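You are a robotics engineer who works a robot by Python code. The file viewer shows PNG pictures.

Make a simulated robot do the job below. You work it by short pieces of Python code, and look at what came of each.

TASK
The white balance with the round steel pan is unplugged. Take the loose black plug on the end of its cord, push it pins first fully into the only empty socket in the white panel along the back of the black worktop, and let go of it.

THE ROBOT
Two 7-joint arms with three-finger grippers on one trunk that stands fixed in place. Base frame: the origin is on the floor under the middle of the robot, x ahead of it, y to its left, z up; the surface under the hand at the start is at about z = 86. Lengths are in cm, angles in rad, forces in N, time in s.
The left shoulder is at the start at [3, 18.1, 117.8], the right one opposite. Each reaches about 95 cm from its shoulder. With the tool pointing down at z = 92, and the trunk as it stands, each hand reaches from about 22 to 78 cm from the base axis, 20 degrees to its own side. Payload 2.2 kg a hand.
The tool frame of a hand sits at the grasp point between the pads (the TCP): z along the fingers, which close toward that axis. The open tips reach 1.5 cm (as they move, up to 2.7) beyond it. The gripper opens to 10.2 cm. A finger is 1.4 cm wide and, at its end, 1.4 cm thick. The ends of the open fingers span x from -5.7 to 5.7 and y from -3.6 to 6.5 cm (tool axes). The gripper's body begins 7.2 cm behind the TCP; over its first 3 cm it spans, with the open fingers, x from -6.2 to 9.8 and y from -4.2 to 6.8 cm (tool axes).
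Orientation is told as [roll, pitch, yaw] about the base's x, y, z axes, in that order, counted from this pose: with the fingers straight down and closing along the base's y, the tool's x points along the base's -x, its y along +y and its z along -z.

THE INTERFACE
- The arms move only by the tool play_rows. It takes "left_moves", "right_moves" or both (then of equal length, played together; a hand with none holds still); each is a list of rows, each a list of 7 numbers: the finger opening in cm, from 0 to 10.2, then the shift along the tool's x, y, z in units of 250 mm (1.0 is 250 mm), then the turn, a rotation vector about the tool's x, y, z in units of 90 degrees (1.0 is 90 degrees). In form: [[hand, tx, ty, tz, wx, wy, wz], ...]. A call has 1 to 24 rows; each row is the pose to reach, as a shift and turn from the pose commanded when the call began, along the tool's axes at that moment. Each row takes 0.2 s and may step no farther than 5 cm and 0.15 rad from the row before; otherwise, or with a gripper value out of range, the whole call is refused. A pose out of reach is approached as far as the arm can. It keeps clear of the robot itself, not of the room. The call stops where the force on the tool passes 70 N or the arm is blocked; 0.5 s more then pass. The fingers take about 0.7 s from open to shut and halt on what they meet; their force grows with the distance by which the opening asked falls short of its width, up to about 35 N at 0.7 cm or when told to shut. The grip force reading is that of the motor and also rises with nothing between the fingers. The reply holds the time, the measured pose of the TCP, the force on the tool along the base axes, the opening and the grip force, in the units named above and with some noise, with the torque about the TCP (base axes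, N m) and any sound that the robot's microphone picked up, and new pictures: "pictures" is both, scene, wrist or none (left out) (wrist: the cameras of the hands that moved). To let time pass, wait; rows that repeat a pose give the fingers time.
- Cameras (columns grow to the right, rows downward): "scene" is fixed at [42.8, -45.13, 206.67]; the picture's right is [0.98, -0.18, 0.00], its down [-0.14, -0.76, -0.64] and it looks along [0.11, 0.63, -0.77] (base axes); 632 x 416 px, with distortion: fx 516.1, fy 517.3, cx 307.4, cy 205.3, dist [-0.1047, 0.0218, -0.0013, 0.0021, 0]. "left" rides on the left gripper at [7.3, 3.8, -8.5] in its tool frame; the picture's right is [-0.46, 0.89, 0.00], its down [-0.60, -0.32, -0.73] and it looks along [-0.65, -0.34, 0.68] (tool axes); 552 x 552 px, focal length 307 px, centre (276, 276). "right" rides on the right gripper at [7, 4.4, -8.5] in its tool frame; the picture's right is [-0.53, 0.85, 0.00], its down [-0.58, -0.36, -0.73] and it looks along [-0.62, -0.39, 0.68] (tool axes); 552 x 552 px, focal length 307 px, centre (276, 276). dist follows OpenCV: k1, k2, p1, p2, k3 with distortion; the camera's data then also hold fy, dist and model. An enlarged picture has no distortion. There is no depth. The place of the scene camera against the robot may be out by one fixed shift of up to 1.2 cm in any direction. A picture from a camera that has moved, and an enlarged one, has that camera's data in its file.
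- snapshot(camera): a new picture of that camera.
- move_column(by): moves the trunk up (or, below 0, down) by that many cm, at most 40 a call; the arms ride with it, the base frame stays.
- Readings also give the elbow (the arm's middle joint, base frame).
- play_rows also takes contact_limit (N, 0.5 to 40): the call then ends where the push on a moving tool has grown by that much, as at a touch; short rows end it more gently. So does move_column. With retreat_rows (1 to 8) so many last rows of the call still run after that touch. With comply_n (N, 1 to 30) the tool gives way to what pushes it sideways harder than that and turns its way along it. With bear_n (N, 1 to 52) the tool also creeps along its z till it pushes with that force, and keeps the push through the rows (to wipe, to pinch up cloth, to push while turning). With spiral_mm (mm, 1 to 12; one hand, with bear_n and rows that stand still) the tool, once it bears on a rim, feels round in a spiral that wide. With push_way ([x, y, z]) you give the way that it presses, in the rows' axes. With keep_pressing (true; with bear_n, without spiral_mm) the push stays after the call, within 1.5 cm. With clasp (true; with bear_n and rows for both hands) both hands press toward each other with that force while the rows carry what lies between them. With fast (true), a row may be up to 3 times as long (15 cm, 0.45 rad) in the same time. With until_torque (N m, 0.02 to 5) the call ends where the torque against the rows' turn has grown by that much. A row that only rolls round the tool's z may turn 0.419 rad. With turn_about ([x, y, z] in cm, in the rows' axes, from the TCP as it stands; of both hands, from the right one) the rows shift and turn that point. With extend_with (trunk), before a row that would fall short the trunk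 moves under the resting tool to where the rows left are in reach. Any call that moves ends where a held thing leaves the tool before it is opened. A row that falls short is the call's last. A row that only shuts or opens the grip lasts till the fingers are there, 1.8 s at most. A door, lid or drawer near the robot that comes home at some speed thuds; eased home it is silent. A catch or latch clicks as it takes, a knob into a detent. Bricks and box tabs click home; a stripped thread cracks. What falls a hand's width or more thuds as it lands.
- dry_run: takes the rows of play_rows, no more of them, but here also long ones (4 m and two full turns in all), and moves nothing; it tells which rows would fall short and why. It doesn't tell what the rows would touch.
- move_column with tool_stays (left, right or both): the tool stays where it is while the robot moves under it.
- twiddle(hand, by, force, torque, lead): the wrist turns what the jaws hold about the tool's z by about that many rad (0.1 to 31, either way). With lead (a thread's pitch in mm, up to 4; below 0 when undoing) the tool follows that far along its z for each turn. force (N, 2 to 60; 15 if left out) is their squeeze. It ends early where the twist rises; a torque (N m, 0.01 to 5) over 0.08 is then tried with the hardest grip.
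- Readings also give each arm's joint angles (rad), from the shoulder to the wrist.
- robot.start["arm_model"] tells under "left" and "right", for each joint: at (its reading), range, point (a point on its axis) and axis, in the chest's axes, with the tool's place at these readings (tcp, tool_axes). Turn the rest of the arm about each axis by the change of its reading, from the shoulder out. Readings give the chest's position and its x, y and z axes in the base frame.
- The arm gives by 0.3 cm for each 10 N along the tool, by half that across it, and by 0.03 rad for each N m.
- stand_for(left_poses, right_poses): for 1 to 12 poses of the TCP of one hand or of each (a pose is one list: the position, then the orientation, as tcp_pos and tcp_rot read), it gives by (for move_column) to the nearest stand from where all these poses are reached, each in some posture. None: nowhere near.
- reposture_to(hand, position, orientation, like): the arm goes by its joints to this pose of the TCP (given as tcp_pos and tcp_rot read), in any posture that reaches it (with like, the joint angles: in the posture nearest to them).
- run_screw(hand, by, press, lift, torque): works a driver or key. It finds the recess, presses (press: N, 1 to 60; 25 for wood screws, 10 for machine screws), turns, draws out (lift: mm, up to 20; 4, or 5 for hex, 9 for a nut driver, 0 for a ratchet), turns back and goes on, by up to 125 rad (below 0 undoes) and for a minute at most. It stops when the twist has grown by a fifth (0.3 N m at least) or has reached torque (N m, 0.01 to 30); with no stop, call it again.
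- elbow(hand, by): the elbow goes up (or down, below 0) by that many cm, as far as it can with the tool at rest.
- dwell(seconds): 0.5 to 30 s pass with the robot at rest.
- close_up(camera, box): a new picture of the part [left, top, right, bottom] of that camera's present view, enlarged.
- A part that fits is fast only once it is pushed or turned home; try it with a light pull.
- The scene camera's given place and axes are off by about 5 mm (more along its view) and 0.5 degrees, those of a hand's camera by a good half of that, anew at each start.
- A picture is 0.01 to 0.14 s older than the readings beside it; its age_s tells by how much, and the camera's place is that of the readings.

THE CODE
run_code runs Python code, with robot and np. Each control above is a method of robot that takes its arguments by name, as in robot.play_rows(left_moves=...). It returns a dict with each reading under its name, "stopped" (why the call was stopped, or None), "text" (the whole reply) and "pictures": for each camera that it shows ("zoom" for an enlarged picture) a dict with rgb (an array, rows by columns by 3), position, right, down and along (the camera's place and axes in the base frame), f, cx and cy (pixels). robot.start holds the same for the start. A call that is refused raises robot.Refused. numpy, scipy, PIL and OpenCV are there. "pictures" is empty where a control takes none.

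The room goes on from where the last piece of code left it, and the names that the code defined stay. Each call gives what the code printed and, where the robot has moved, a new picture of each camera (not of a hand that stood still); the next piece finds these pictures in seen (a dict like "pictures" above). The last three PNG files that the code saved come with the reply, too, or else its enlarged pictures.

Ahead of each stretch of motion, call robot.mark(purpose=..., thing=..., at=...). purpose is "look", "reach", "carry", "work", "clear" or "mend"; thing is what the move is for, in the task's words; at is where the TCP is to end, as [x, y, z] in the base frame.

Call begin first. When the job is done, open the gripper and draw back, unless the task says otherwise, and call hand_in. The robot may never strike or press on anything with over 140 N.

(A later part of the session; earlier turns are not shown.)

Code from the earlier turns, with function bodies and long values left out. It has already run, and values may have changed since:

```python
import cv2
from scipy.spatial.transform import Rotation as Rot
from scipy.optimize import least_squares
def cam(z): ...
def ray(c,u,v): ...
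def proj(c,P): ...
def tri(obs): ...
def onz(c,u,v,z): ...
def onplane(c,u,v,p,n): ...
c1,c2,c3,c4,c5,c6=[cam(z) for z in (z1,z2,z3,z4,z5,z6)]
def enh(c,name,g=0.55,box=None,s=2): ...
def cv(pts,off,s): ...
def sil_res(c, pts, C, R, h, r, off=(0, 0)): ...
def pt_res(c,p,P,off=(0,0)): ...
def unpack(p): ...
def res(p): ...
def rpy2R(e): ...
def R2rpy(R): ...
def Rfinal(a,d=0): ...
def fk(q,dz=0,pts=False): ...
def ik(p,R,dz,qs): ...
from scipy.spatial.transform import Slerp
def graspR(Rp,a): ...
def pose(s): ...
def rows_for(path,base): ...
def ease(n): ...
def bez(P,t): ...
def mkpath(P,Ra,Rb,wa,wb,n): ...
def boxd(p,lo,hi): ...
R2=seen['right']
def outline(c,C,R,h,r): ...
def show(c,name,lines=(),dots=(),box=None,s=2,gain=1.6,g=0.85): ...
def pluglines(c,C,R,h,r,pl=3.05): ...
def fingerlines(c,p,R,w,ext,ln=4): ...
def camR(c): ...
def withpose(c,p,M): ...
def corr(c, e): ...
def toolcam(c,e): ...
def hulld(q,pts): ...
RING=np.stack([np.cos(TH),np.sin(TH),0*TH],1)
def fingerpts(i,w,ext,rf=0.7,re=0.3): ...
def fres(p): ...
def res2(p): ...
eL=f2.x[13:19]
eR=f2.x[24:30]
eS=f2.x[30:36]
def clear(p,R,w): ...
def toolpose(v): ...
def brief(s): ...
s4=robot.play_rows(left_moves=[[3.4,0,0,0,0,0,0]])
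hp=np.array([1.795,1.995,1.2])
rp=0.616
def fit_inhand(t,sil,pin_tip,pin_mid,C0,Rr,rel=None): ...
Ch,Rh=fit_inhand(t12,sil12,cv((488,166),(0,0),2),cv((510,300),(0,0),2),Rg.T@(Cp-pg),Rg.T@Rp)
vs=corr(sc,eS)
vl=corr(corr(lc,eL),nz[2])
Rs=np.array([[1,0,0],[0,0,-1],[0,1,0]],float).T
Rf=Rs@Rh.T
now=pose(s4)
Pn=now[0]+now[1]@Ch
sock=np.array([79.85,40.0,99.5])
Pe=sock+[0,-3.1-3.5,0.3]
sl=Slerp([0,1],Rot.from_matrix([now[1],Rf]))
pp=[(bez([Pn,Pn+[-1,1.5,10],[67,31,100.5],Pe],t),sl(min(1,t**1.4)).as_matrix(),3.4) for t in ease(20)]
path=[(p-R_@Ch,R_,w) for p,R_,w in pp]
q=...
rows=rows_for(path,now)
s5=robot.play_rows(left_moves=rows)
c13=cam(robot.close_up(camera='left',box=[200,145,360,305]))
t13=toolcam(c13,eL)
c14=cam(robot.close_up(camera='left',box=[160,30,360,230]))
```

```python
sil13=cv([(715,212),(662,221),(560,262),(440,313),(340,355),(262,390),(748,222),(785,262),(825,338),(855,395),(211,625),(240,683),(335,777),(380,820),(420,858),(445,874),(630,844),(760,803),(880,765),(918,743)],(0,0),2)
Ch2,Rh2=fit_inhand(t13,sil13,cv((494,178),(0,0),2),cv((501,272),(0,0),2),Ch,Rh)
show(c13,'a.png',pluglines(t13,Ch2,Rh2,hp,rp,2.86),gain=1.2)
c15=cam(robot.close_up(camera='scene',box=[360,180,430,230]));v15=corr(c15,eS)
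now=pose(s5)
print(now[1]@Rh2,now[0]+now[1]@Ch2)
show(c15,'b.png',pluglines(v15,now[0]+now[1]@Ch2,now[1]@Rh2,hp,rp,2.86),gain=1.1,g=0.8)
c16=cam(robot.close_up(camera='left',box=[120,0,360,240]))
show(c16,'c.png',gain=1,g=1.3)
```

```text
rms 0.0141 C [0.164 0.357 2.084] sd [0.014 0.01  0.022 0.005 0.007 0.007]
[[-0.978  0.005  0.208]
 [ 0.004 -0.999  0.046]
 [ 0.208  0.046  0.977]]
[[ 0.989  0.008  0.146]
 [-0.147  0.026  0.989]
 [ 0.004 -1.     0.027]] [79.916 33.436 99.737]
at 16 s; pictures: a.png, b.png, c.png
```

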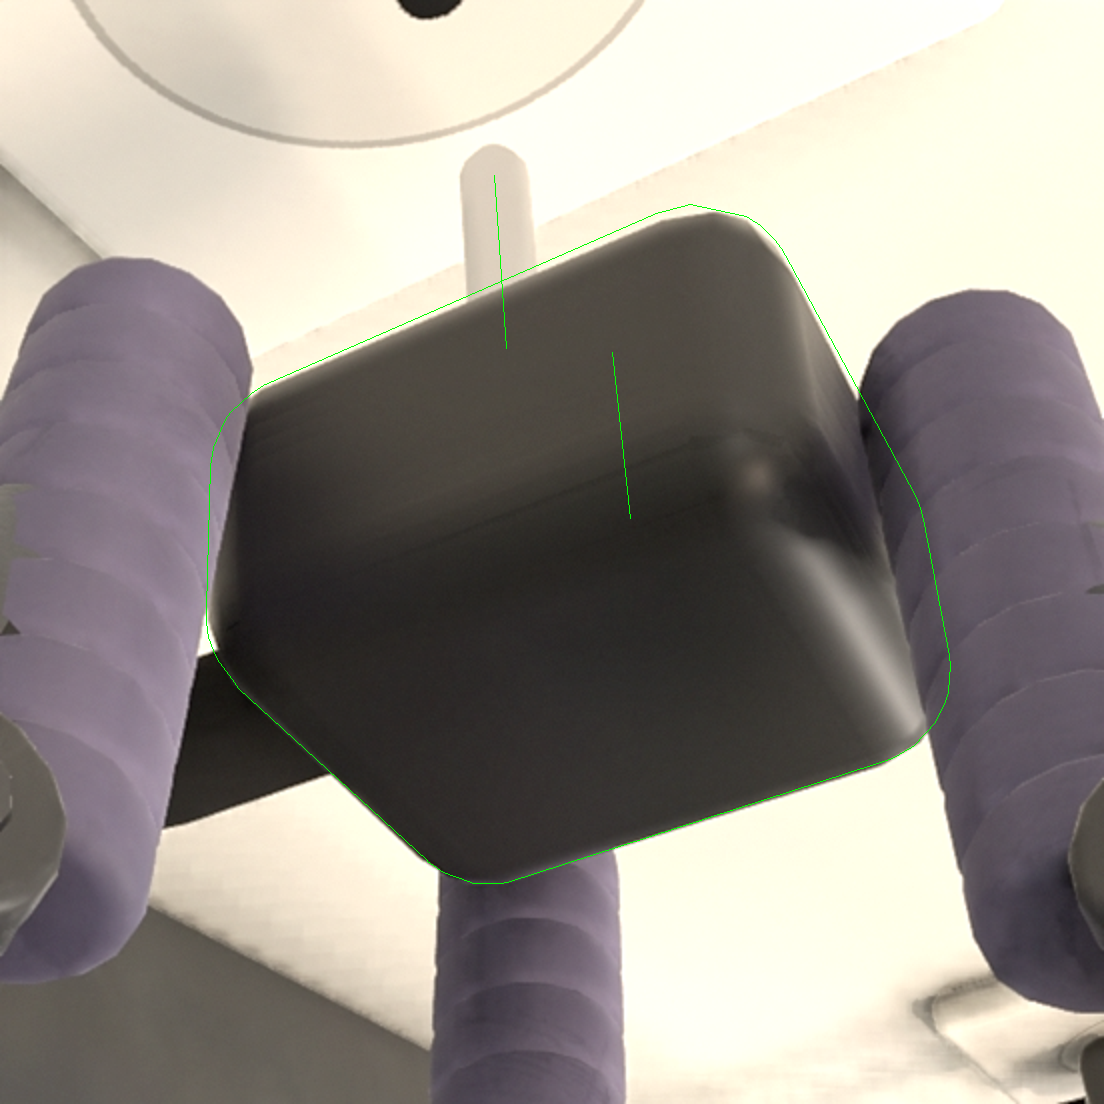

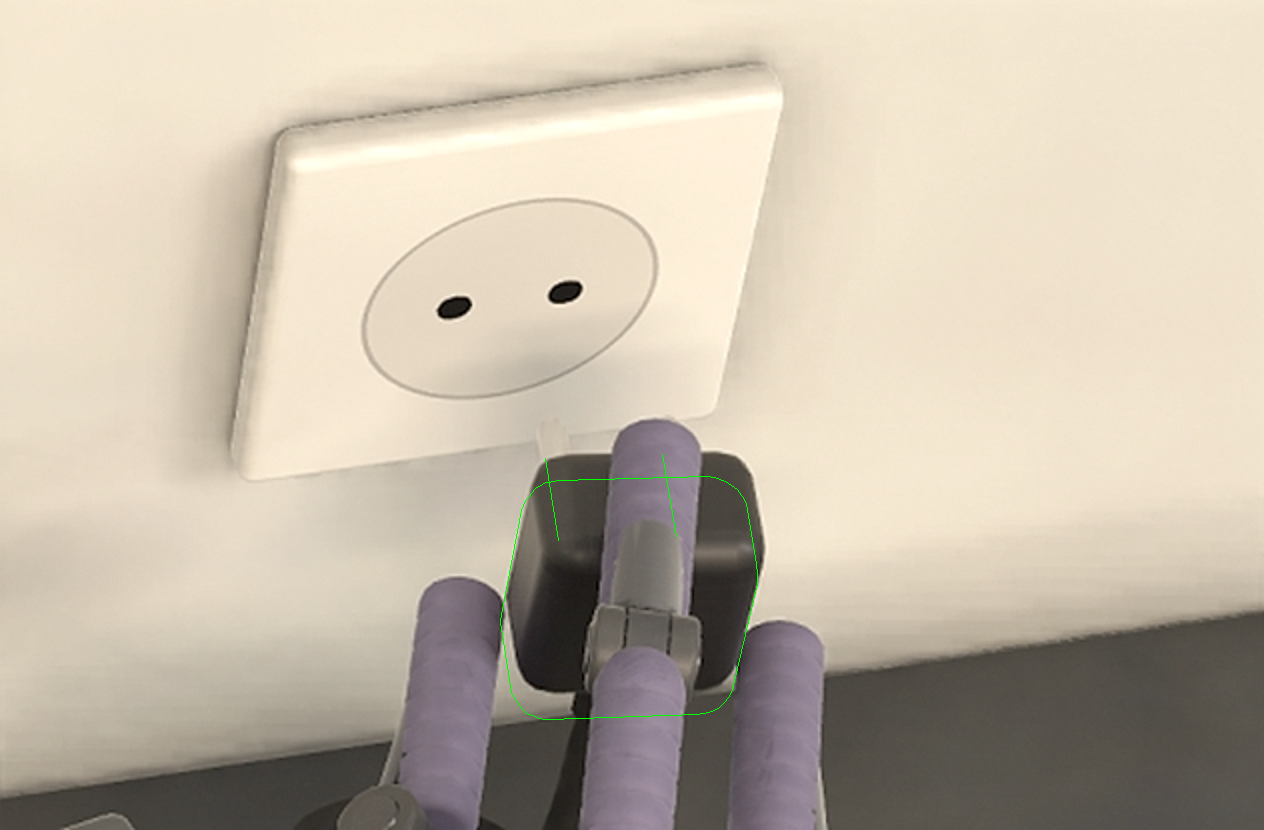

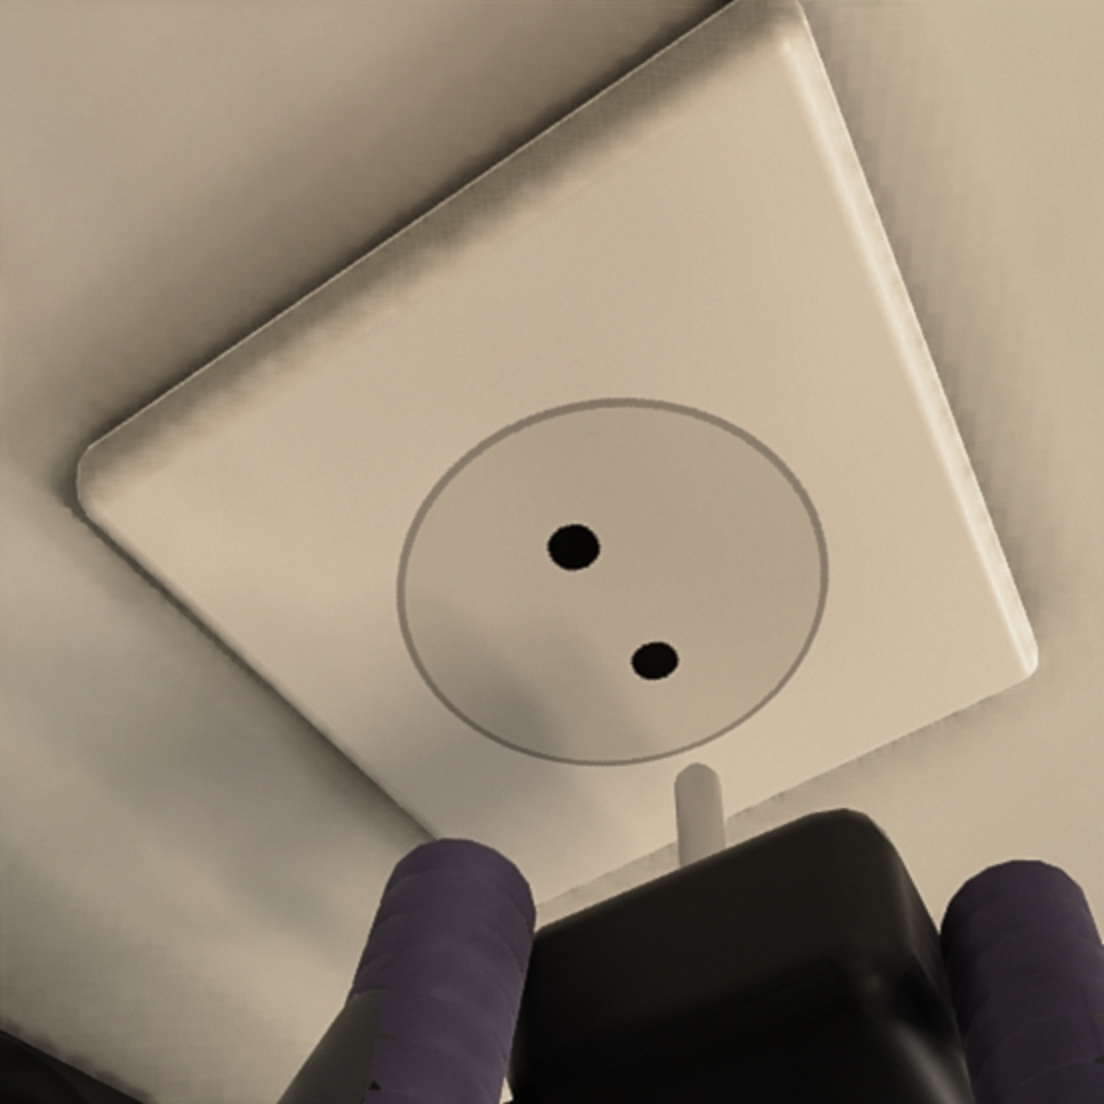

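```python
from scipy.ndimage import map_coordinates,gaussian_filter
def gray(c): return c['rgb'].astype(float).mean(2)
def blob(c,u,v,rad=22):
    g=gray(c);yy,xx=np.mgrid[:g.shape[0],:g.shape[1]];m=(xx-u)**2+(yy-v)**2<rad**2
    hi=np.median(g[m&((xx-u)**2+(yy-v)**2>(rad-3)**2)]);lo=g[m].min()
    w=np.clip((hi*.8-g)/(hi*.8-lo*1.0-hi*.15),0,1)*m
    return np.array([(w*xx).sum(),(w*yy).sum()])/w.sum()
def ringpts(c,approx,n=48,wid=6):
    e=cv2.fitEllipse(np.array(approx,np.float32));g=gaussian_filter(gray(c),0.8);out=[]
    (x0,y0),(A,B),an=e;an=np.radians(an);M=np.array([[np.cos(an),-np.sin(an)],[np.sin(an),np.cos(an)]])
    for t in np.linspace(0,2*np.pi,n,endpoint=False):
        p=np.array([x0,y0])+M@[A/2*np.cos(t),B/2*np.sin(t)];d=M@[np.cos(t)/A,np.sin(t)/B];d/=np.linalg.norm(d)
        s=np.linspace(-wid,wid,121);Q=p+s[:,None]*d;val=map_coordinates(g,[Q[:,1],Q[:,0]],order=3)
        out.append(Q[val.argmin()])
    return np.array(out)
h16=[blob(c16,287,273),blob(c16,327,330)];h15=[blob(c15,227,153,16),blob(c15,282,146,16)]
r16=ringpts(c16,np.array([(620,402),(825,575),(605,763),(400,590),(470,458),(760,700),(460,710)])/2)
r15=ringpts(c15,np.array([(555,198),(657,268),(465,398),(363,330),(430,235),(600,355)])/2,wid=4)
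sil15=cv([(575,454),(550,458),(532,482),(520,540),(506,597),(519,668),(535,686),(560,692),(720,451),(740,456),(753,476),(765,545),(756,595),(715,686)],(0,0),2)
def sockres(v,holes,ring,Pc,Rk,rad,sp=0.95):
    out=[(Rk.T@(onplane(v,*hh,Pc,Rk[:,2])-Pc))[:2]-[s*sp,0] for hh,s in zip(holes,(-1,1)) if hh is not None]
    out=[o*3 for o in out]
    out.append([np.linalg.norm(onplane(v,*p,Pc,Rk[:,2])-Pc)-rad for p in ring]);return np.concatenate(out)
v16=corr(c16,eL);now=toolpose(v16);print(now[0],R2rpy(now[1]))
def res3(p):
    Pc=p[:3];Rk=Rot.from_rotvec(p[3:6]).as_matrix()@Rs;rad=p[6];v=corr(v15,p[7:13]);C=p[13:16];R=Rh2@Rot.from_rotvec(p[16:19]).as_matrix()
    Cb=now[0]+now[1]@C;Rb=now[1]@R
    o,d=ray(t13,*cv((501,272),(0,0),2));n=np.cross(d,R[:,2]);n/=np.linalg.norm(n)
    return np.r_[sockres(v16,h16,r16,Pc,Rk,rad,p[19])/.02,sockres(v,h15,r15,Pc,Rk,rad,p[19])/.04,sil_res(t13,sil13,C,R,hp,rp)/.02,pt_res(t13,cv((494,178),(0,0),2),C+R@[-.95,0,2.86])/.02,(C+R@[-.95,0,2]-o)@n/.02,
      sil_res(v,sil15,Cb,Rb,hp,rp)/.03,pt_res(v,cv((551,432),(0,0),2),Cb+Rb@[-.95,0,2.86])/.05,p[3:6]/.01,p[7:10]/.6,p[10:13]/.005]
f3=least_squares(res3,np.r_[sock,0,0,0,2.5,np.zeros(6),Ch2,0,0,0,.95],x_scale=np.r_[[.1]*3,[.01]*3,[.1]*4,[.003]*3,[.1]*3,[.01]*3,.1])
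sock=f3.x[:3];Rk=Rot.from_rotvec(f3.x[3:6]).as_matrix()@Rs;ringr=f3.x[6];Ch2=f3.x[13:16];Rh2=Rh2@Rot.from_rotvec(f3.x[16:19]).as_matrix();eS2=f3.x[7:13]
print(f3.cost,f3.x);print(np.sqrt(np.diag(np.linalg.inv(f3.jac.T@f3.jac))));print(Rh2,np.degrees(np.arcsin(Rh2[0,2])))
print('tips mid rel socket',Rk.T@(now[0]+now[1]@(Ch2+Rh2[:,2]*3.1)-sock))
for extra in (0,2,4):
    Rf=Rot.from_euler('z',-extra,degrees=True).as_matrix()@Rk@Rh2.T
    ps=[(sock+Rk[:,2]*d-Rf@(Ch2+Rh2[:,2]*3.1),Rf,3.4) for d in (-0.5,0.5,1.9)]
    q,e=ik(ps[0][0],Rf,-12,np.array(s5['left_joint angles']));W=fk(q,-12,True)[2]
    print(extra,R2rpy(Rf),q,e,np.linalg.norm(W[5]-W[1]),robot.dry_run(left_moves=rows_for(ps,now))['text'])
print(fk(np.array(s5['left_joint angles']),-12)[0],s5['chest position'])
```

```text
[79.368 31.456 99.421] [ 1.552 -0.005 -0.359]
10.658194478165106 [79.786 39.847 99.068  0.001  0.     0.003  2.462 -0.227  0.315  0.224 -0.001  0.001 -0.     0.151  0.349  2.103  0.    -0.001  0.004  0.943]
[0.029 0.036 0.013 0.003 0.004 0.003 0.007 0.399 0.321 0.327 0.002 0.003 0.003 0.015 0.011 0.024 0.006 0.007 0.007 0.005]
[[-0.978  0.01   0.209]
 [ 0.    -0.999  0.047]
 [ 0.209  0.046  0.977]] 12.078819385287352
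tips mid rel socket [ 0.629 -0.747 -3.299]
0 [ 1.526 -0.009 -0.208] [-0.055  1.526  0.02   0.288 -1.901  1.497  0.235] 0.000853567994086765 72.29268915735423 every row is in reach
2 [ 1.526 -0.009 -0.243] [-0.053  1.361  0.223  0.318 -1.916  1.484  0.298] 0.00023557172169975878 71.3260071793929 every row is in reach
4 [ 1.526 -0.009 -0.278] [-0.05   1.256  0.333  0.363 -1.932  1.466  0.346] 9.812724094223501e-05 70.36333132984572 every row is in reach
[79.028 31.485 99.984] [0.39, -0.05, 105.89]
at 16 s; pictures: scene
```

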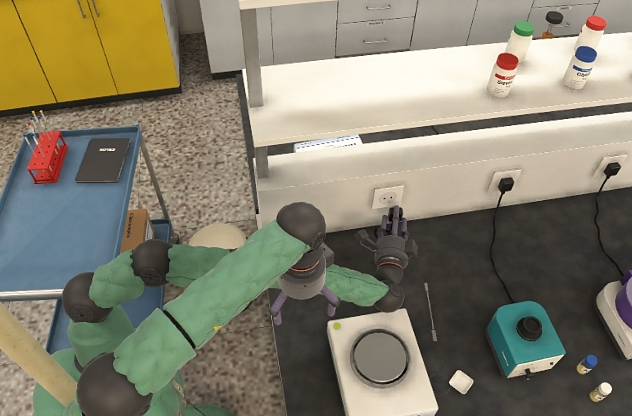

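```python
Rf=Rot.from_euler('z',-1.5,degrees=True).as_matrix()@Rk@Rh2.T
tipT=Ch2+Rh2[:,2]*3.1
T0=now[0]+now[1]@tipT;T1=sock-Rk[:,2]*0.5
pp=mkpath([T0,T1-Rk[:,2]*1.0,T1],now[1],Rf,3.4,3.4,5)
path=[(p-R_@tipT,R_,w) for p,R_,w in pp]
robot.mark(purpose='carry',thing='black plug to the empty socket',at=[float(x) for x in path[-1][0]])
s6=robot.play_rows(left_moves=rows_for(path,now),pictures='wrist');brief(s6);print(path[-1][0],R2rpy(Rf),s6['time_s'])
c17=cam(robot.close_up(camera='left',box=[185,95,365,275]));t17=toolcam(c17,eL)
show(c17,'a.png',pluglines(t17,Ch2,Rh2,hp,rp,2.86),dots=proj(corr(c17,eL),[sock+[-.95,0,0],sock+[.95,0,0]]),gain=1.1,g=1)
c18=cam(robot.close_up(camera='scene',box=[360,180,430,230]))
show(c18,'b.png',gain=1.05,g=1)
```

```text
None {'tcp_pos': [79.43, 34.18, 98.75], 'tcp_rot': [1.525, -0.013, -0.232], 'force': [0.0, -1.2, -1.2], 'torque': [-0.08, 0.05, -0.04], 'gripper_width': 4.34, 'finger_force': 35.0, 'joint angles': [-0.054, 1.344, 0.246, 0.304, -1.913, 1.494, 0.3], 'elbow': [39.97, 16.33, 106.42]} []
[79.373 34.153 98.812] [ 1.526 -0.009 -0.234] 17.2
at 17 s; pictures: scene, left, a.png, b.png
```

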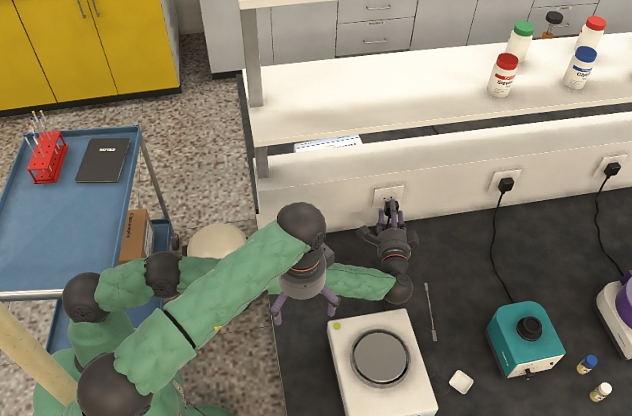

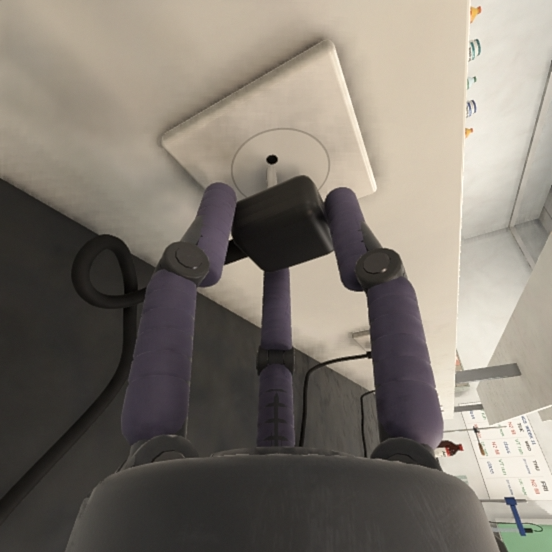

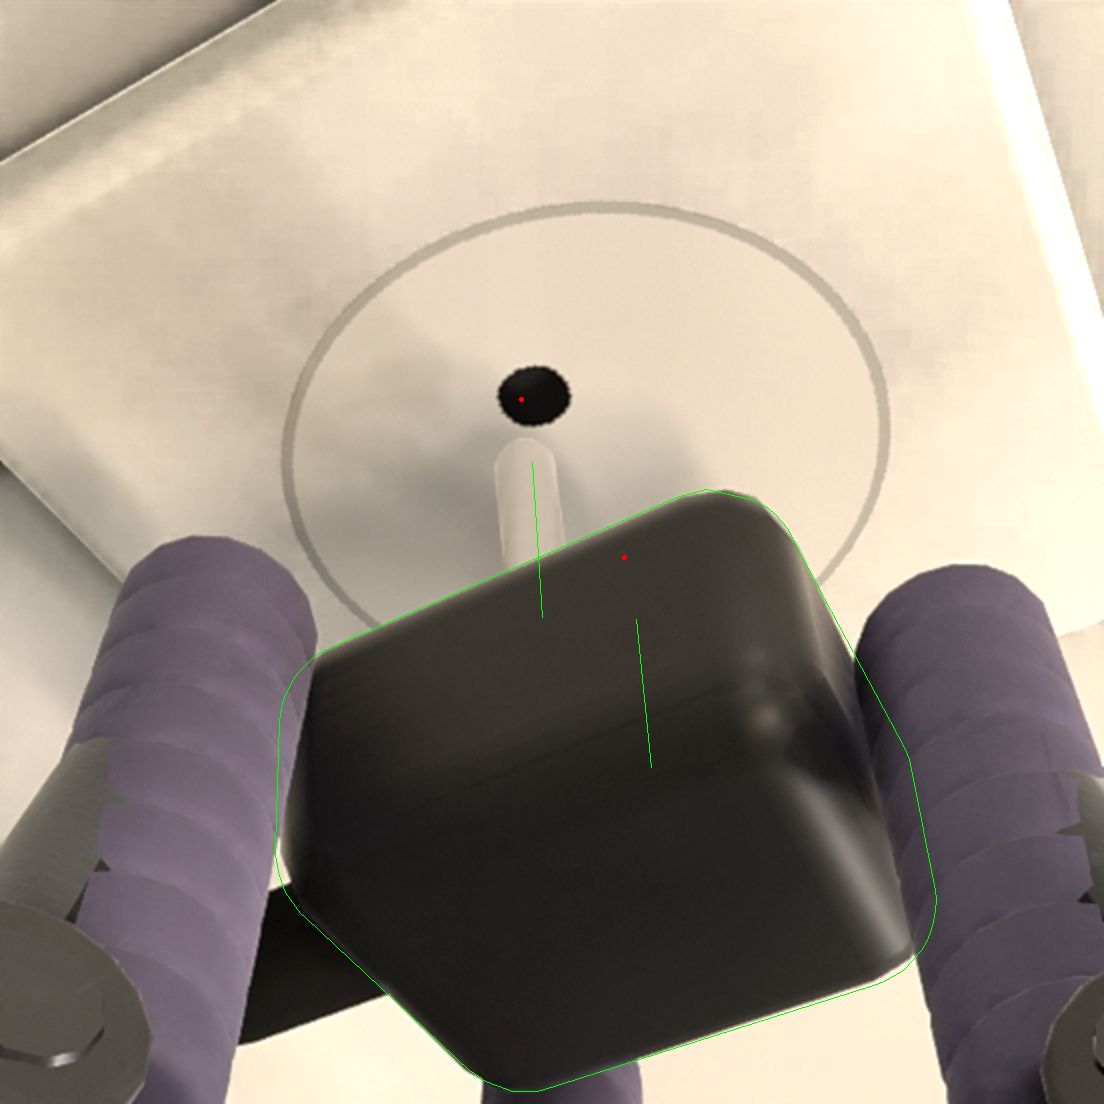

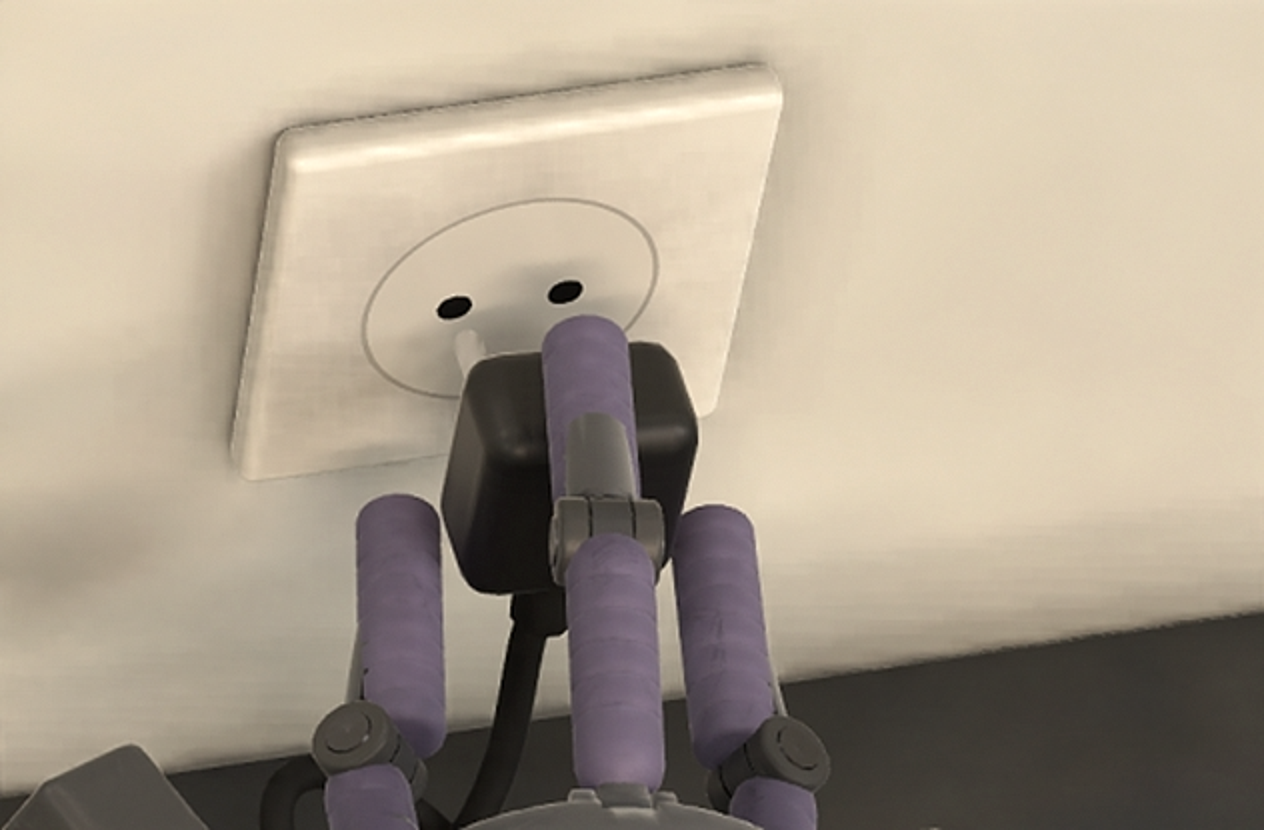

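```python
h17=blob(c17,267,198,24)
r17=ringpts(c17,np.array([(605,207),(884,425),(287,460),(370,618),(830,572),(400,270),(800,270)])/2,n=72)
r17=r17[r17[:,1]<275]
v17=corr(c17,eL)
def rr(p): return np.r_[sockres(corr(v17,p),[h17,None],r17,sock,Rk,ringr,.943)/.02,p[:3]/.3,p[3:]/.003]
g=least_squares(rr,np.zeros(6),x_scale=[.1]*3+[.003]*3);print(g.cost,g.x)
w17=corr(v17,g.x);now=toolpose(w17);print(now[0],R2rpy(now[1]))
w18=corr(corr(c18,eS),eS2)
tip,e=tri([(w17,*cv((525.5,467),(0,0),2)),(w18,*cv((468,343),(0,0),2))])
print('pin ball centre rel socket (X right, Y down, Z in)',Rk.T@(tip-sock),e)
sil17=cv([(725,490),(682,496),(570,543),(450,592),(380,625),(325,650),(755,498),(790,535),(825,600),(850,655),(278,850),(300,903),(390,995),(430,1035),(470,1071),(645,1056),(760,1017),(870,981),(905,962)],(0,0),2)
Ch3,Rh3=fit_inhand(t17,sil17,cv((525.5,467),(0,0),2),cv((533,548),(0,0),2),Ch2,Rh2)
for s in(-1,1): print(Rk.T@(now[0]+now[1]@(Ch3+Rh3@[s*.95,0,2.86])-sock))
print(Rk.T@now[1]@Rh3)
F=fingerpts(1,4.34+.36,2.68,.68,.2);print('finger A lead over plug face',((F-Ch3)@Rh3[:,2]).max()-1.2)
```

```text
7.704937074513517 [-0.075  0.051 -0.082 -0.001 -0.001 -0.001]
[79.46  34.221 98.747] [ 1.523 -0.014 -0.233]
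pin ball centre rel socket (X right, Y down, Z in) [-0.878  0.144 -0.661] [0.0, 0.0]
rms 0.0158 C [0.177 0.35  2.121] sd [0.016 0.011 0.025 0.006 0.008 0.009]
[[-0.98   0.01   0.198]
 [-0.006 -1.     0.024]
 [ 0.198  0.023  0.98 ]]
[-0.862  0.145 -0.614]
[ 1.037  0.146 -0.685]
[[ 0.999 -0.001  0.037]
 [ 0.     1.     0.026]
 [-0.037 -0.026  0.999]]
finger A lead over plug face -0.11149527029051898
at 17 s; pictures: none, as the robot has not moved
```

```python
ballT=Ch3+Rh3[:,2]*2.86
Ri=Rot.from_rotvec(Rk[:,0]*0.017).as_matrix()@now[1]
print(Rk.T@Ri@Rh3)
ds=[-0.55,-0.42,-0.28,-0.12,0.08,0.3,0.55,0.8,1.05,1.3,1.5,1.7]
path=[(sock+Rk@[0.03*max(d,0),0.01*max(d,0),d]-Ri@ballT,Ri,3.4) for d in ds]
robot.mark(purpose='work',thing='push the black plug into the empty socket',at=[float(x) for x in path[-1][0]])
s7=robot.play_rows(left_moves=rows_for(path,now),contact_limit=14);print(s7['text'][:900]);print(path[-1][0])
c19=cam(robot.close_up(camera='left',box=[185,95,365,275]));t19=toolcam(c19,eL)
show(c19,'a.png',pluglines(t19,Ch3,Rh3,hp,rp,2.86),gain=1.1,g=1)
c20=cam(robot.close_up(camera='scene',box=[360,180,430,230]))
show(c20,'b.png',pluglines(corr(corr(c20,eS),eS2),sock-Rk[:,2]*1.2,Rk,hp,rp),gain=1.05,g=1)
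```

```text
[[ 0.999 -0.001  0.037]
 [ 0.001  1.     0.009]
 [-0.037 -0.009  0.999]]
time_s: 20.0
left_tcp_pos: [79.41, 35.87, 98.8]
left_tcp_rot: [1.544, -0.014, -0.235]
left_force: [-2.8, -11.4, -1.5]
left_torque: [-0.2, -0.1, 0.08]
left_gripper_width: 4.29
left_finger_force: 35.1
left_joint angles: [-0.03, 1.319, 0.267, 0.318, -1.939, 1.477, 0.319]
left_elbow: [39.62, 17.19, 106.76]
right_tcp_pos: [49.49, 0.93, 121.14]
right_tcp_rot: [-0.001, 0.002, -0.002]
right_force: [0.1, -0.5, -0.1]
right_torque: [0.0, 0.03, -0.02]
right_gripper_width: 9.96
right_finger_force: 0.0
right_joint angles: [-0.597, 0.438, 0.103, 1.18, -0.29, 1.62, 0.611]
right_elbow: [20.31, -17.79, 139.03]
left joints allow a turn about the tool's z of: [3.316, -2.793]
trunk travel left (down, up): [-14.2, 39.8]
chest position: [0.5, -0.06, 105.74]
chest axes: [[1.0, -0.0001, -0.0039], [0.0001, 1.0, 0.0007], [0.0039, -0.0007, 1.0]]
[79.417 36.574 98.793]
at 20 s; pictures: scene, left, a.png, b.png
```

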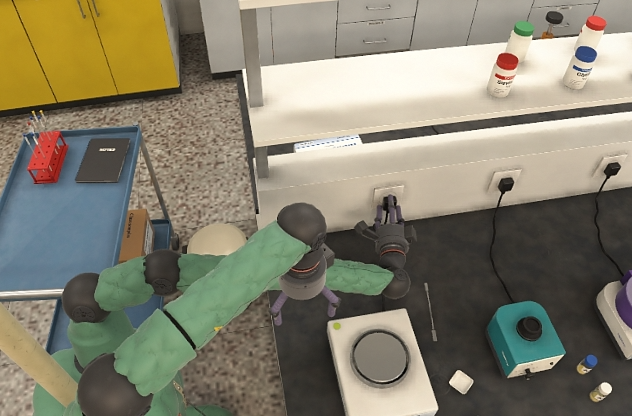

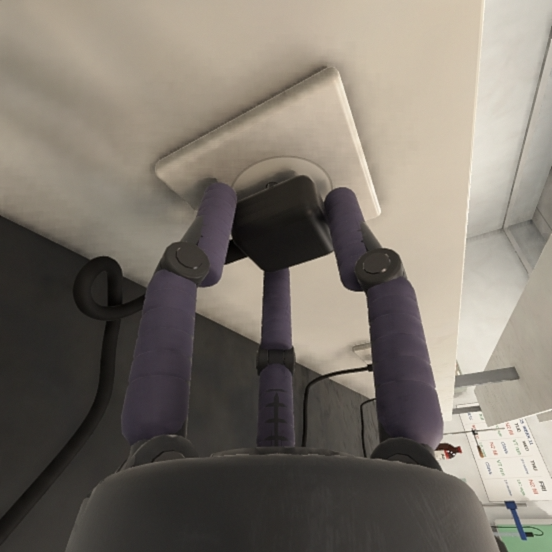

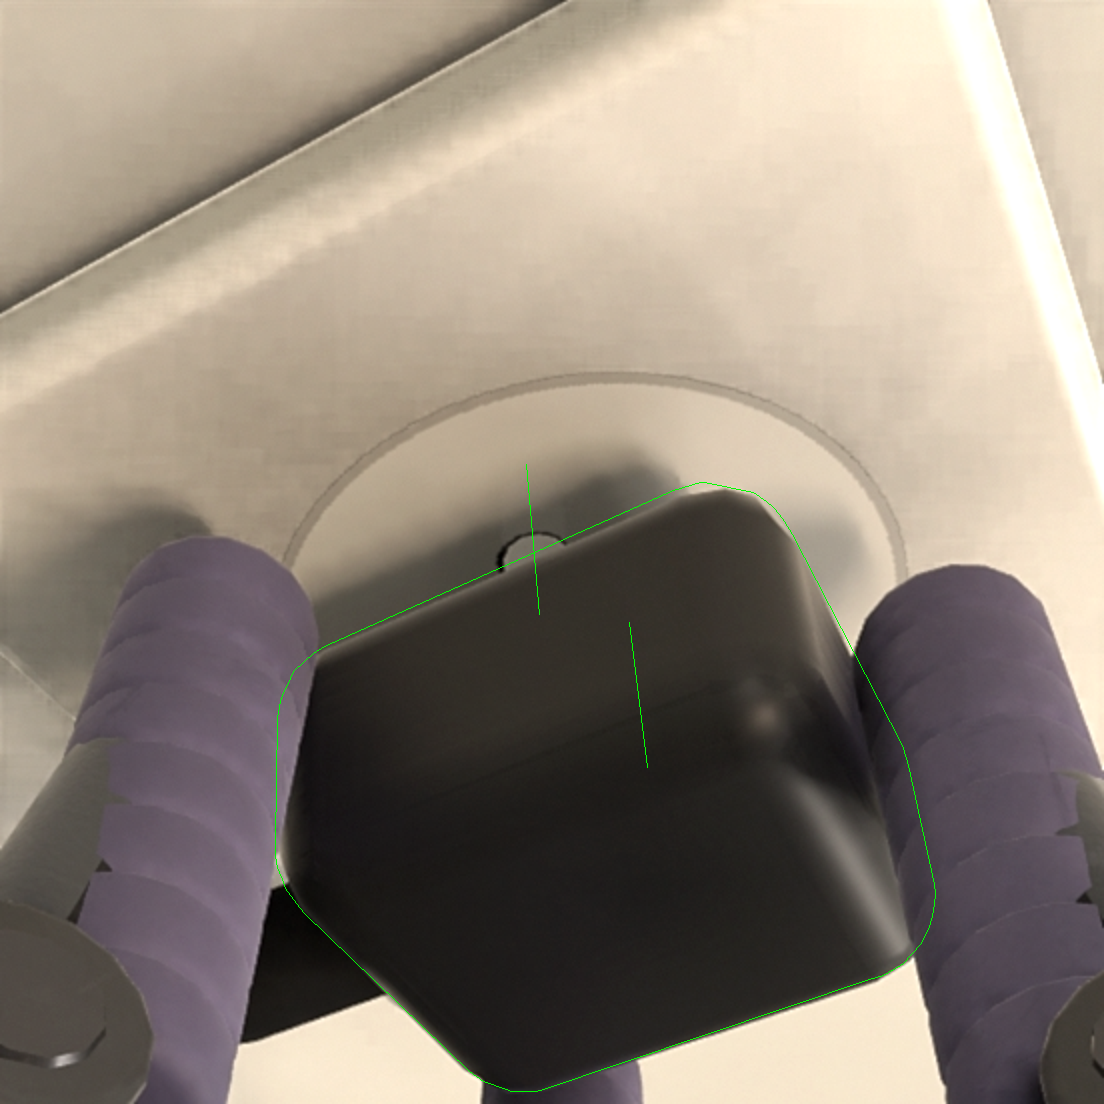

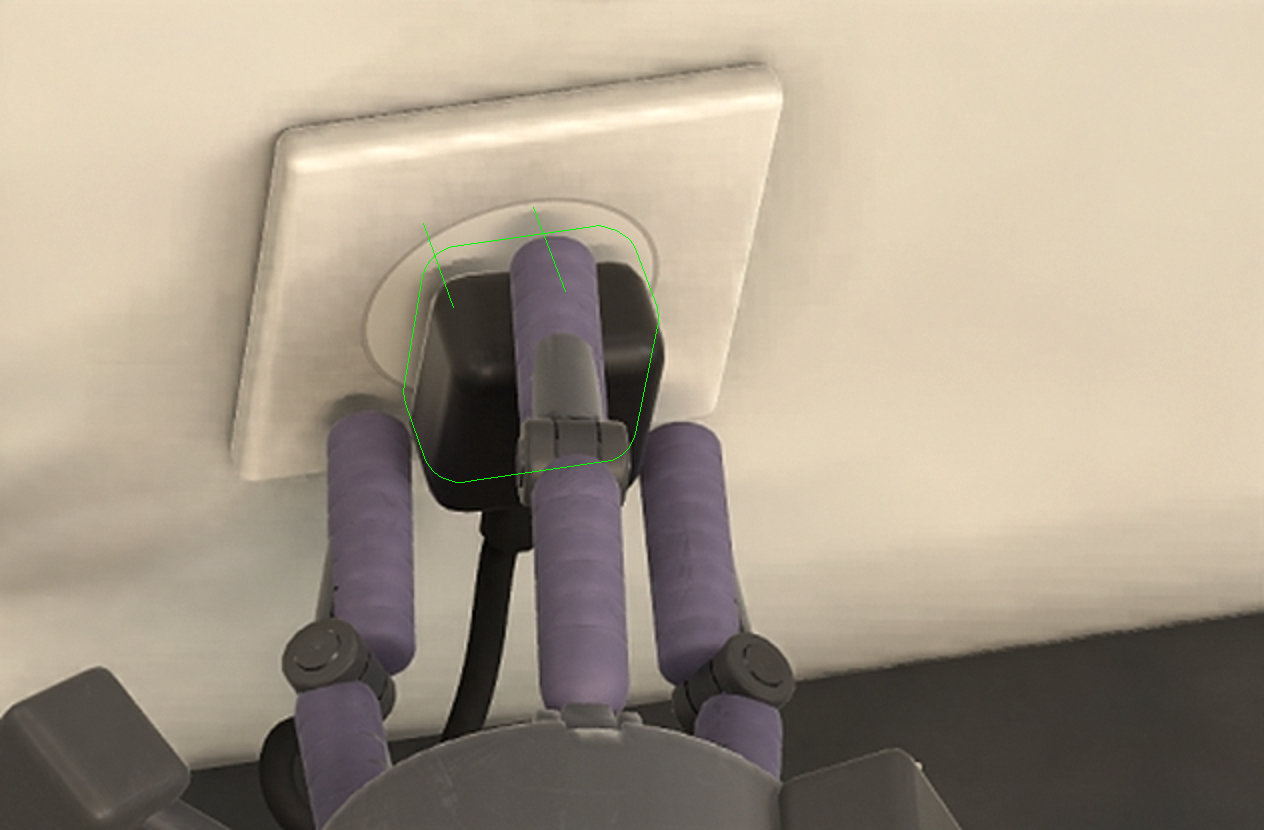

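```python
dirT=Ri.T@Rk[:,2]
robot.mark(purpose='work',thing='push the black plug fully home in the socket',at=[79.4,36.55,98.8])
s8=robot.play_rows(left_moves=[[3.4,*map(float,dirT*d/25),0,0,0] for d in (0.2,0.42,0.64,0.84,1.02,1.2)],contact_limit=15);brief(s8);print(s8['text'][-300:])
c21=cam(robot.close_up(camera='left',box=[185,95,365,275]));t21=toolcam(c21,eL)
show(c21,'a.png',pluglines(t21,Ch3,Rh3,hp,rp,2.86),gain=1.1,g=1)
c22=cam(robot.close_up(camera='scene',box=[360,180,430,230]))
show(c22,'b.png',pluglines(corr(corr(c22,eS),eS2),sock-Rk[:,2]*1.2,Rk,hp,rp),gain=1.05,g=1)
```

```text
None {'tcp_pos': [79.35, 36.25, 98.9], 'tcp_rot': [1.54, -0.011, -0.235], 'force': [-3.7, -24.6, -3.5], 'torque': [-0.29, -0.07, 0.14], 'gripper_width': 4.29, 'finger_force': 34.8, 'joint angles': [-0.023, 1.311, 0.271, 0.323, -1.937, 1.47, 0.319], 'elbow': [39.8, 17.62, 106.94]} []
0.101, 1.178, -0.29, 1.62, 0.611]
right_elbow: [20.29, -17.65, 138.97]
left joints allow a turn about the tool's z of: [3.316, -2.793]
trunk travel left (down, up): [-14.2, 39.8]
chest position: [0.4, -0.34, 105.84]
chest axes: [[1.0, -0.0006, -0.0038], [0.0006, 1.0, 0.0023], [0.0038, -0.0023, 1.0]]
at 22 s; pictures: scene, a.png, b.png
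```

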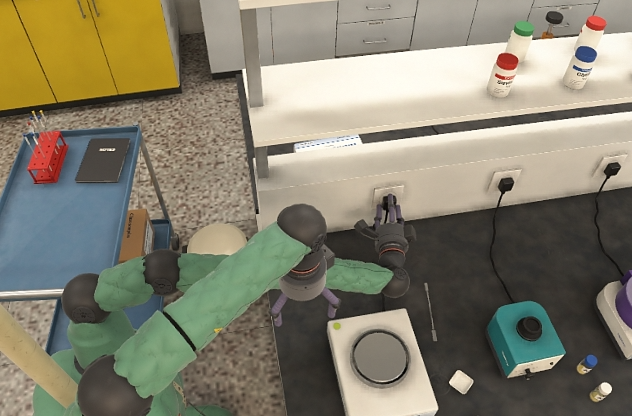

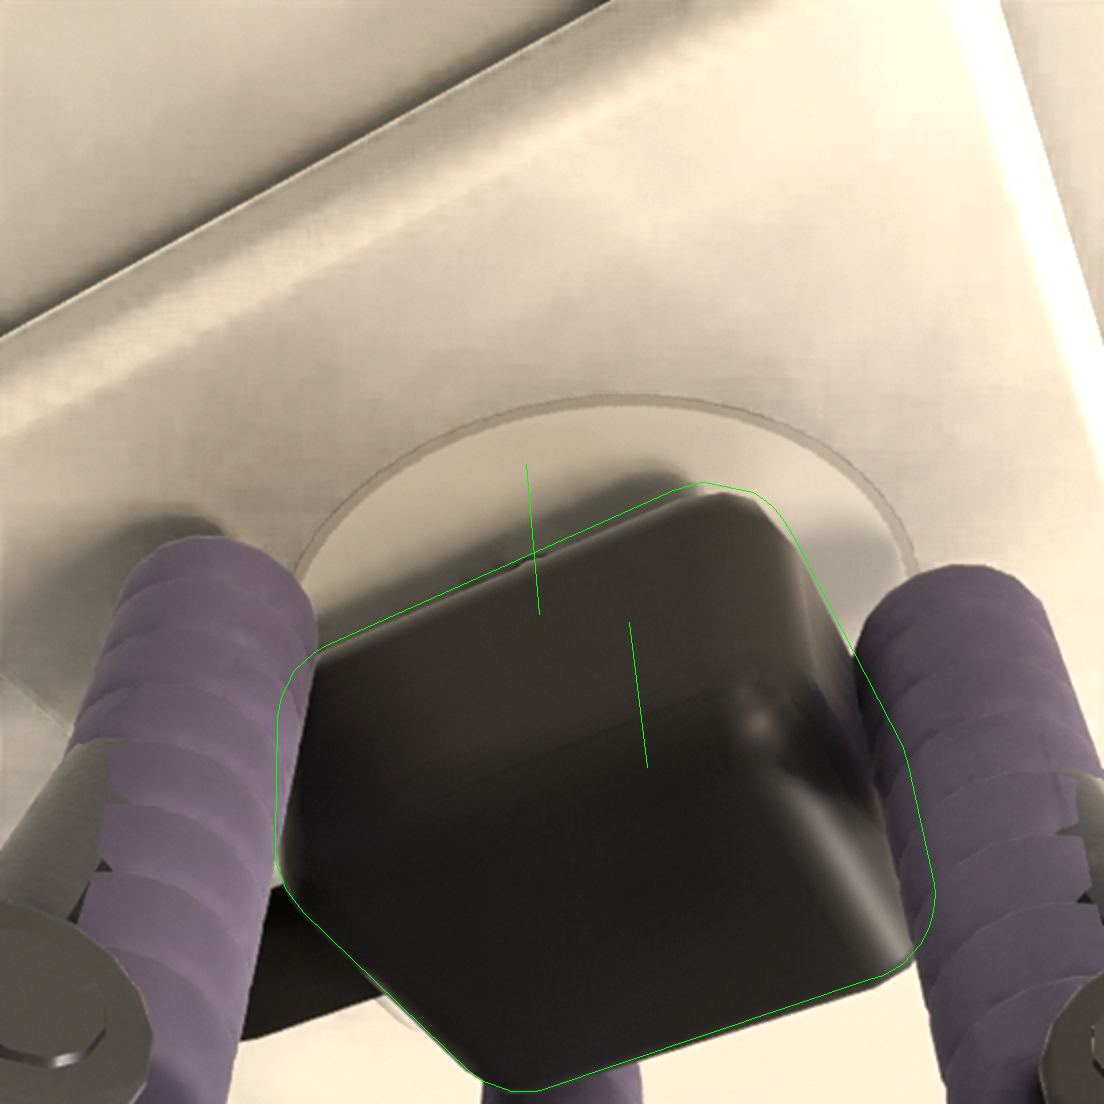

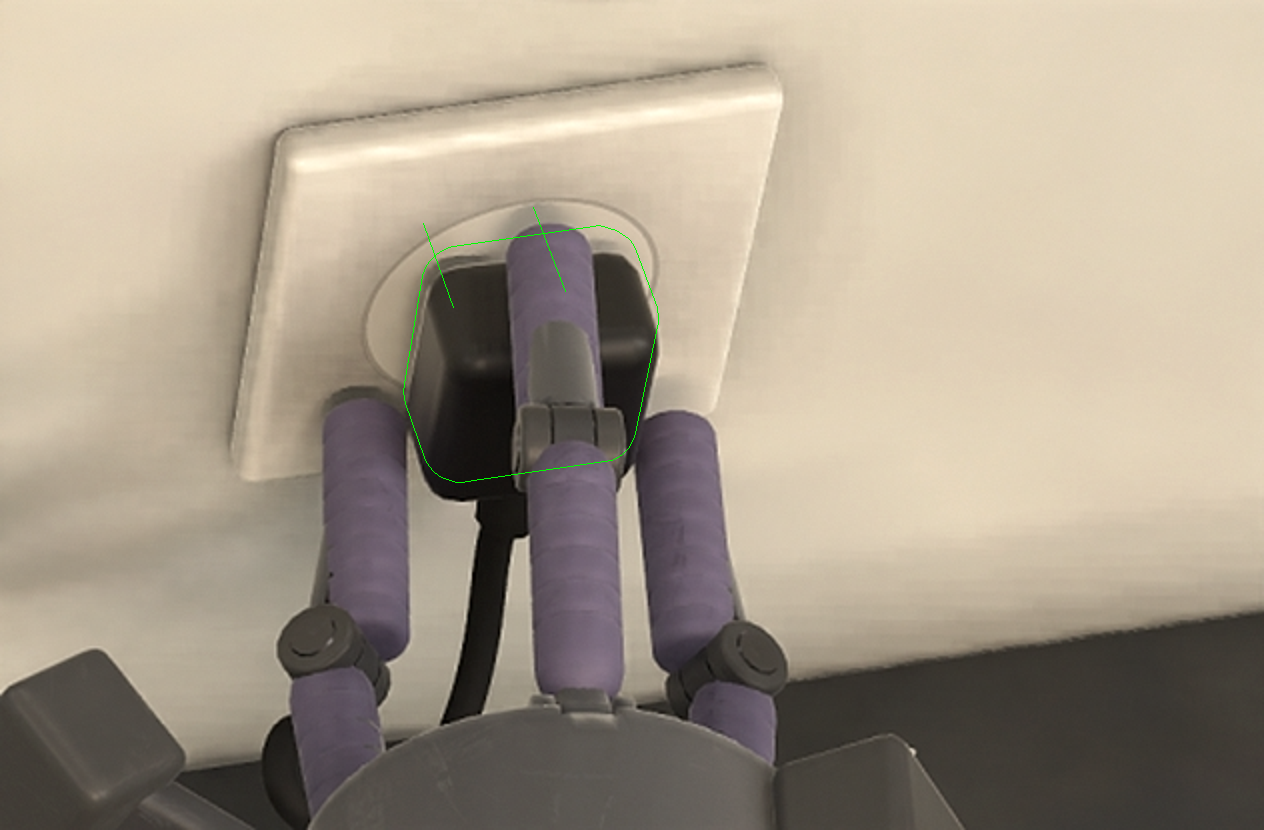

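```python
v5=corr(corr(c5,eS),eS2)
show(c5,'a.png',gain=1.05,g=1,box=[130,40,450,270],s=4)
def gapfit(c,sil,sk=None):
    v=corr(corr(c,eS),eS2);sk=sock if sk is None else sk
    g=least_squares(lambda p:sil_res(v,sil,sk-Rk[:,2]*(1.2+p[0])+Rk[:,0]*p[1],Rk,hp,rp),[0.3,0]);return g.x,np.sqrt((g.fun**2).mean())
print(gapfit(c22,cv([(460,265),(495,263),(430,287),(408,405),(428,486),(445,498),(470,501),(615,253),(638,260),(650,290),(659,340),(652,390)],(0,0),2)))
rg5=[(223,183),(232,158),(262,133),(300,119),(330,118),(350,130),(228,198)]
g=least_squares(lambda p:[np.linalg.norm(onplane(v5,*a,sock,Rk[:,2])-(sock+Rk@[p[0],p[1],0]))-ringr for a in rg5],[34,0]);print(g.x,g.fun)
sk5=sock+Rk@[*g.x,0]
show(c5,'a.png',pluglines(v5,sk5-Rk[:,2]*1.2,Rk,hp,rp)+[proj(v5,sk5+RING@Rk.T*ringr)],gain=1.05,g=1,box=[130,40,450,270],s=4)
```

```text
(array([ 0.432, -0.069]), np.float64(0.041618187346277265))
[34.41   0.141] [-0.026  0.029  0.021 -0.029 -0.007  0.048  0.034]
at 22 s; pictures: a.png
```

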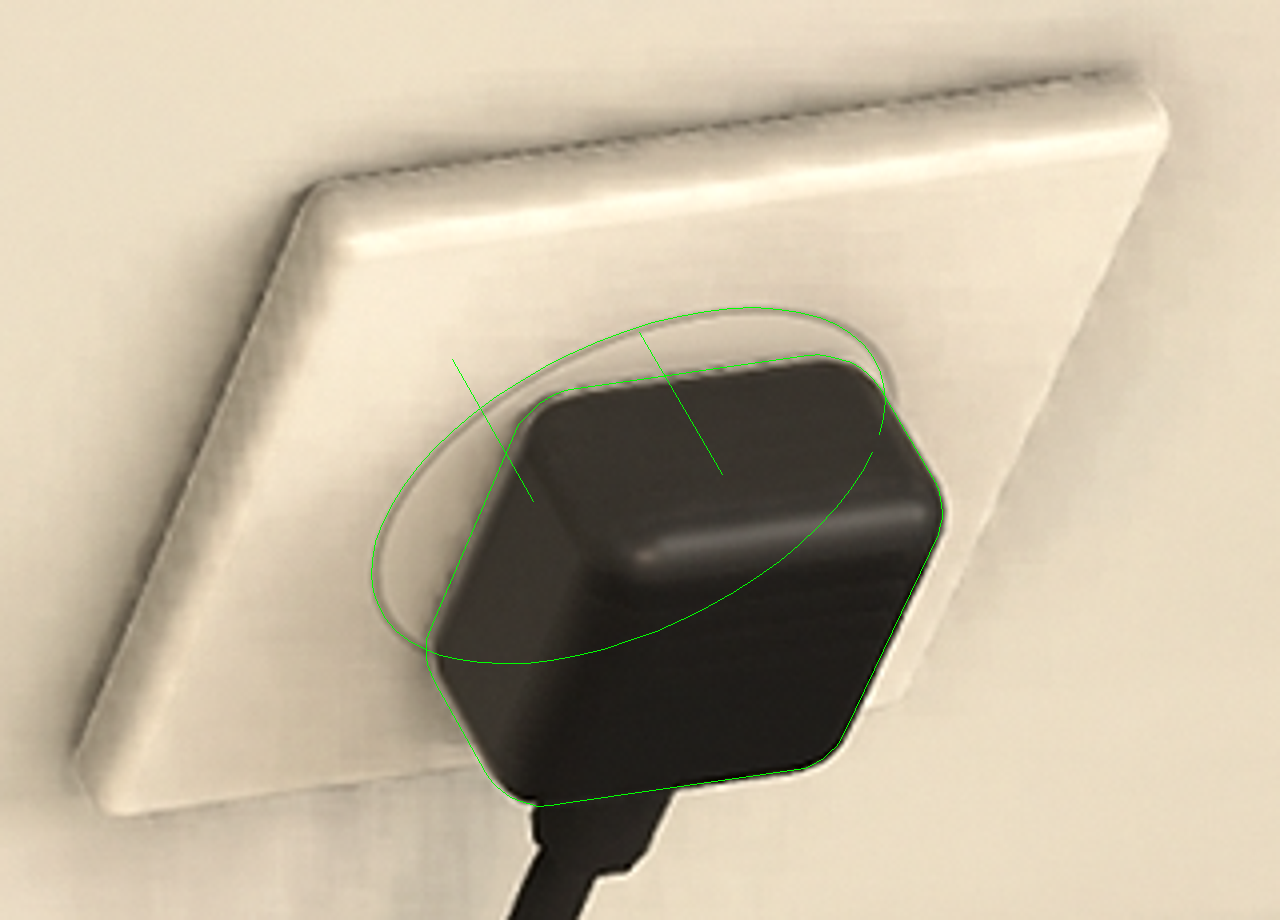

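```python
dirT=Ri.T@(Rk[:,2]+np.array([-0.04,0,-0.06]))
s9=robot.play_rows(left_moves=[[3.4,*map(float,dirT*d/25),0,0,0] for d in (0.25,0.5,0.75,0.95,1.15,1.3)],contact_limit=18);brief(s9);print(s9['text'][-200:])
c23=cam(robot.close_up(camera='left',box=[185,95,365,275]));t23=toolcam(c23,eL)
show(c23,'a.png',pluglines(t23,Ch3,Rh3,hp,rp,2.86),gain=1.1,g=1)
c24=cam(robot.close_up(camera='scene',box=[360,180,430,230]))
show(c24,'b.png',pluglines(corr(corr(c24,eS),eS2),sock-Rk[:,2]*1.2,Rk,hp,rp),gain=1.05,g=1)
```

```text
stopped in row 6 (left hand): the force on the tool changed by as much as was asked; the commanded pose now lies on the row's line, as far along as the tool got {'tcp_pos': [79.26, 36.42, 98.72], 'tcp_rot': [1.533, -0.006, -0.235], 'force': [0.9, -8.9, 0.8], 'torque': [-0.15, -0.01, 0.2], 'gripper_width': 4.29, 'finger_force': 34.6, 'joint angles': [-0.026, 1.321, 0.258, 0.323, -1.93, 1.47, 0.309], 'elbow': [39.8, 17.62, 106.94]} []
, 1.0, 0.0007], [0.0038, -0.0007, 1.0]]
stopped in row 6 (left hand): the force on the tool changed by as much as was asked; the commanded pose now lies on the row's line, as far along as the tool got
at 24 s; pictures: scene, right, a.png, b.png
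```

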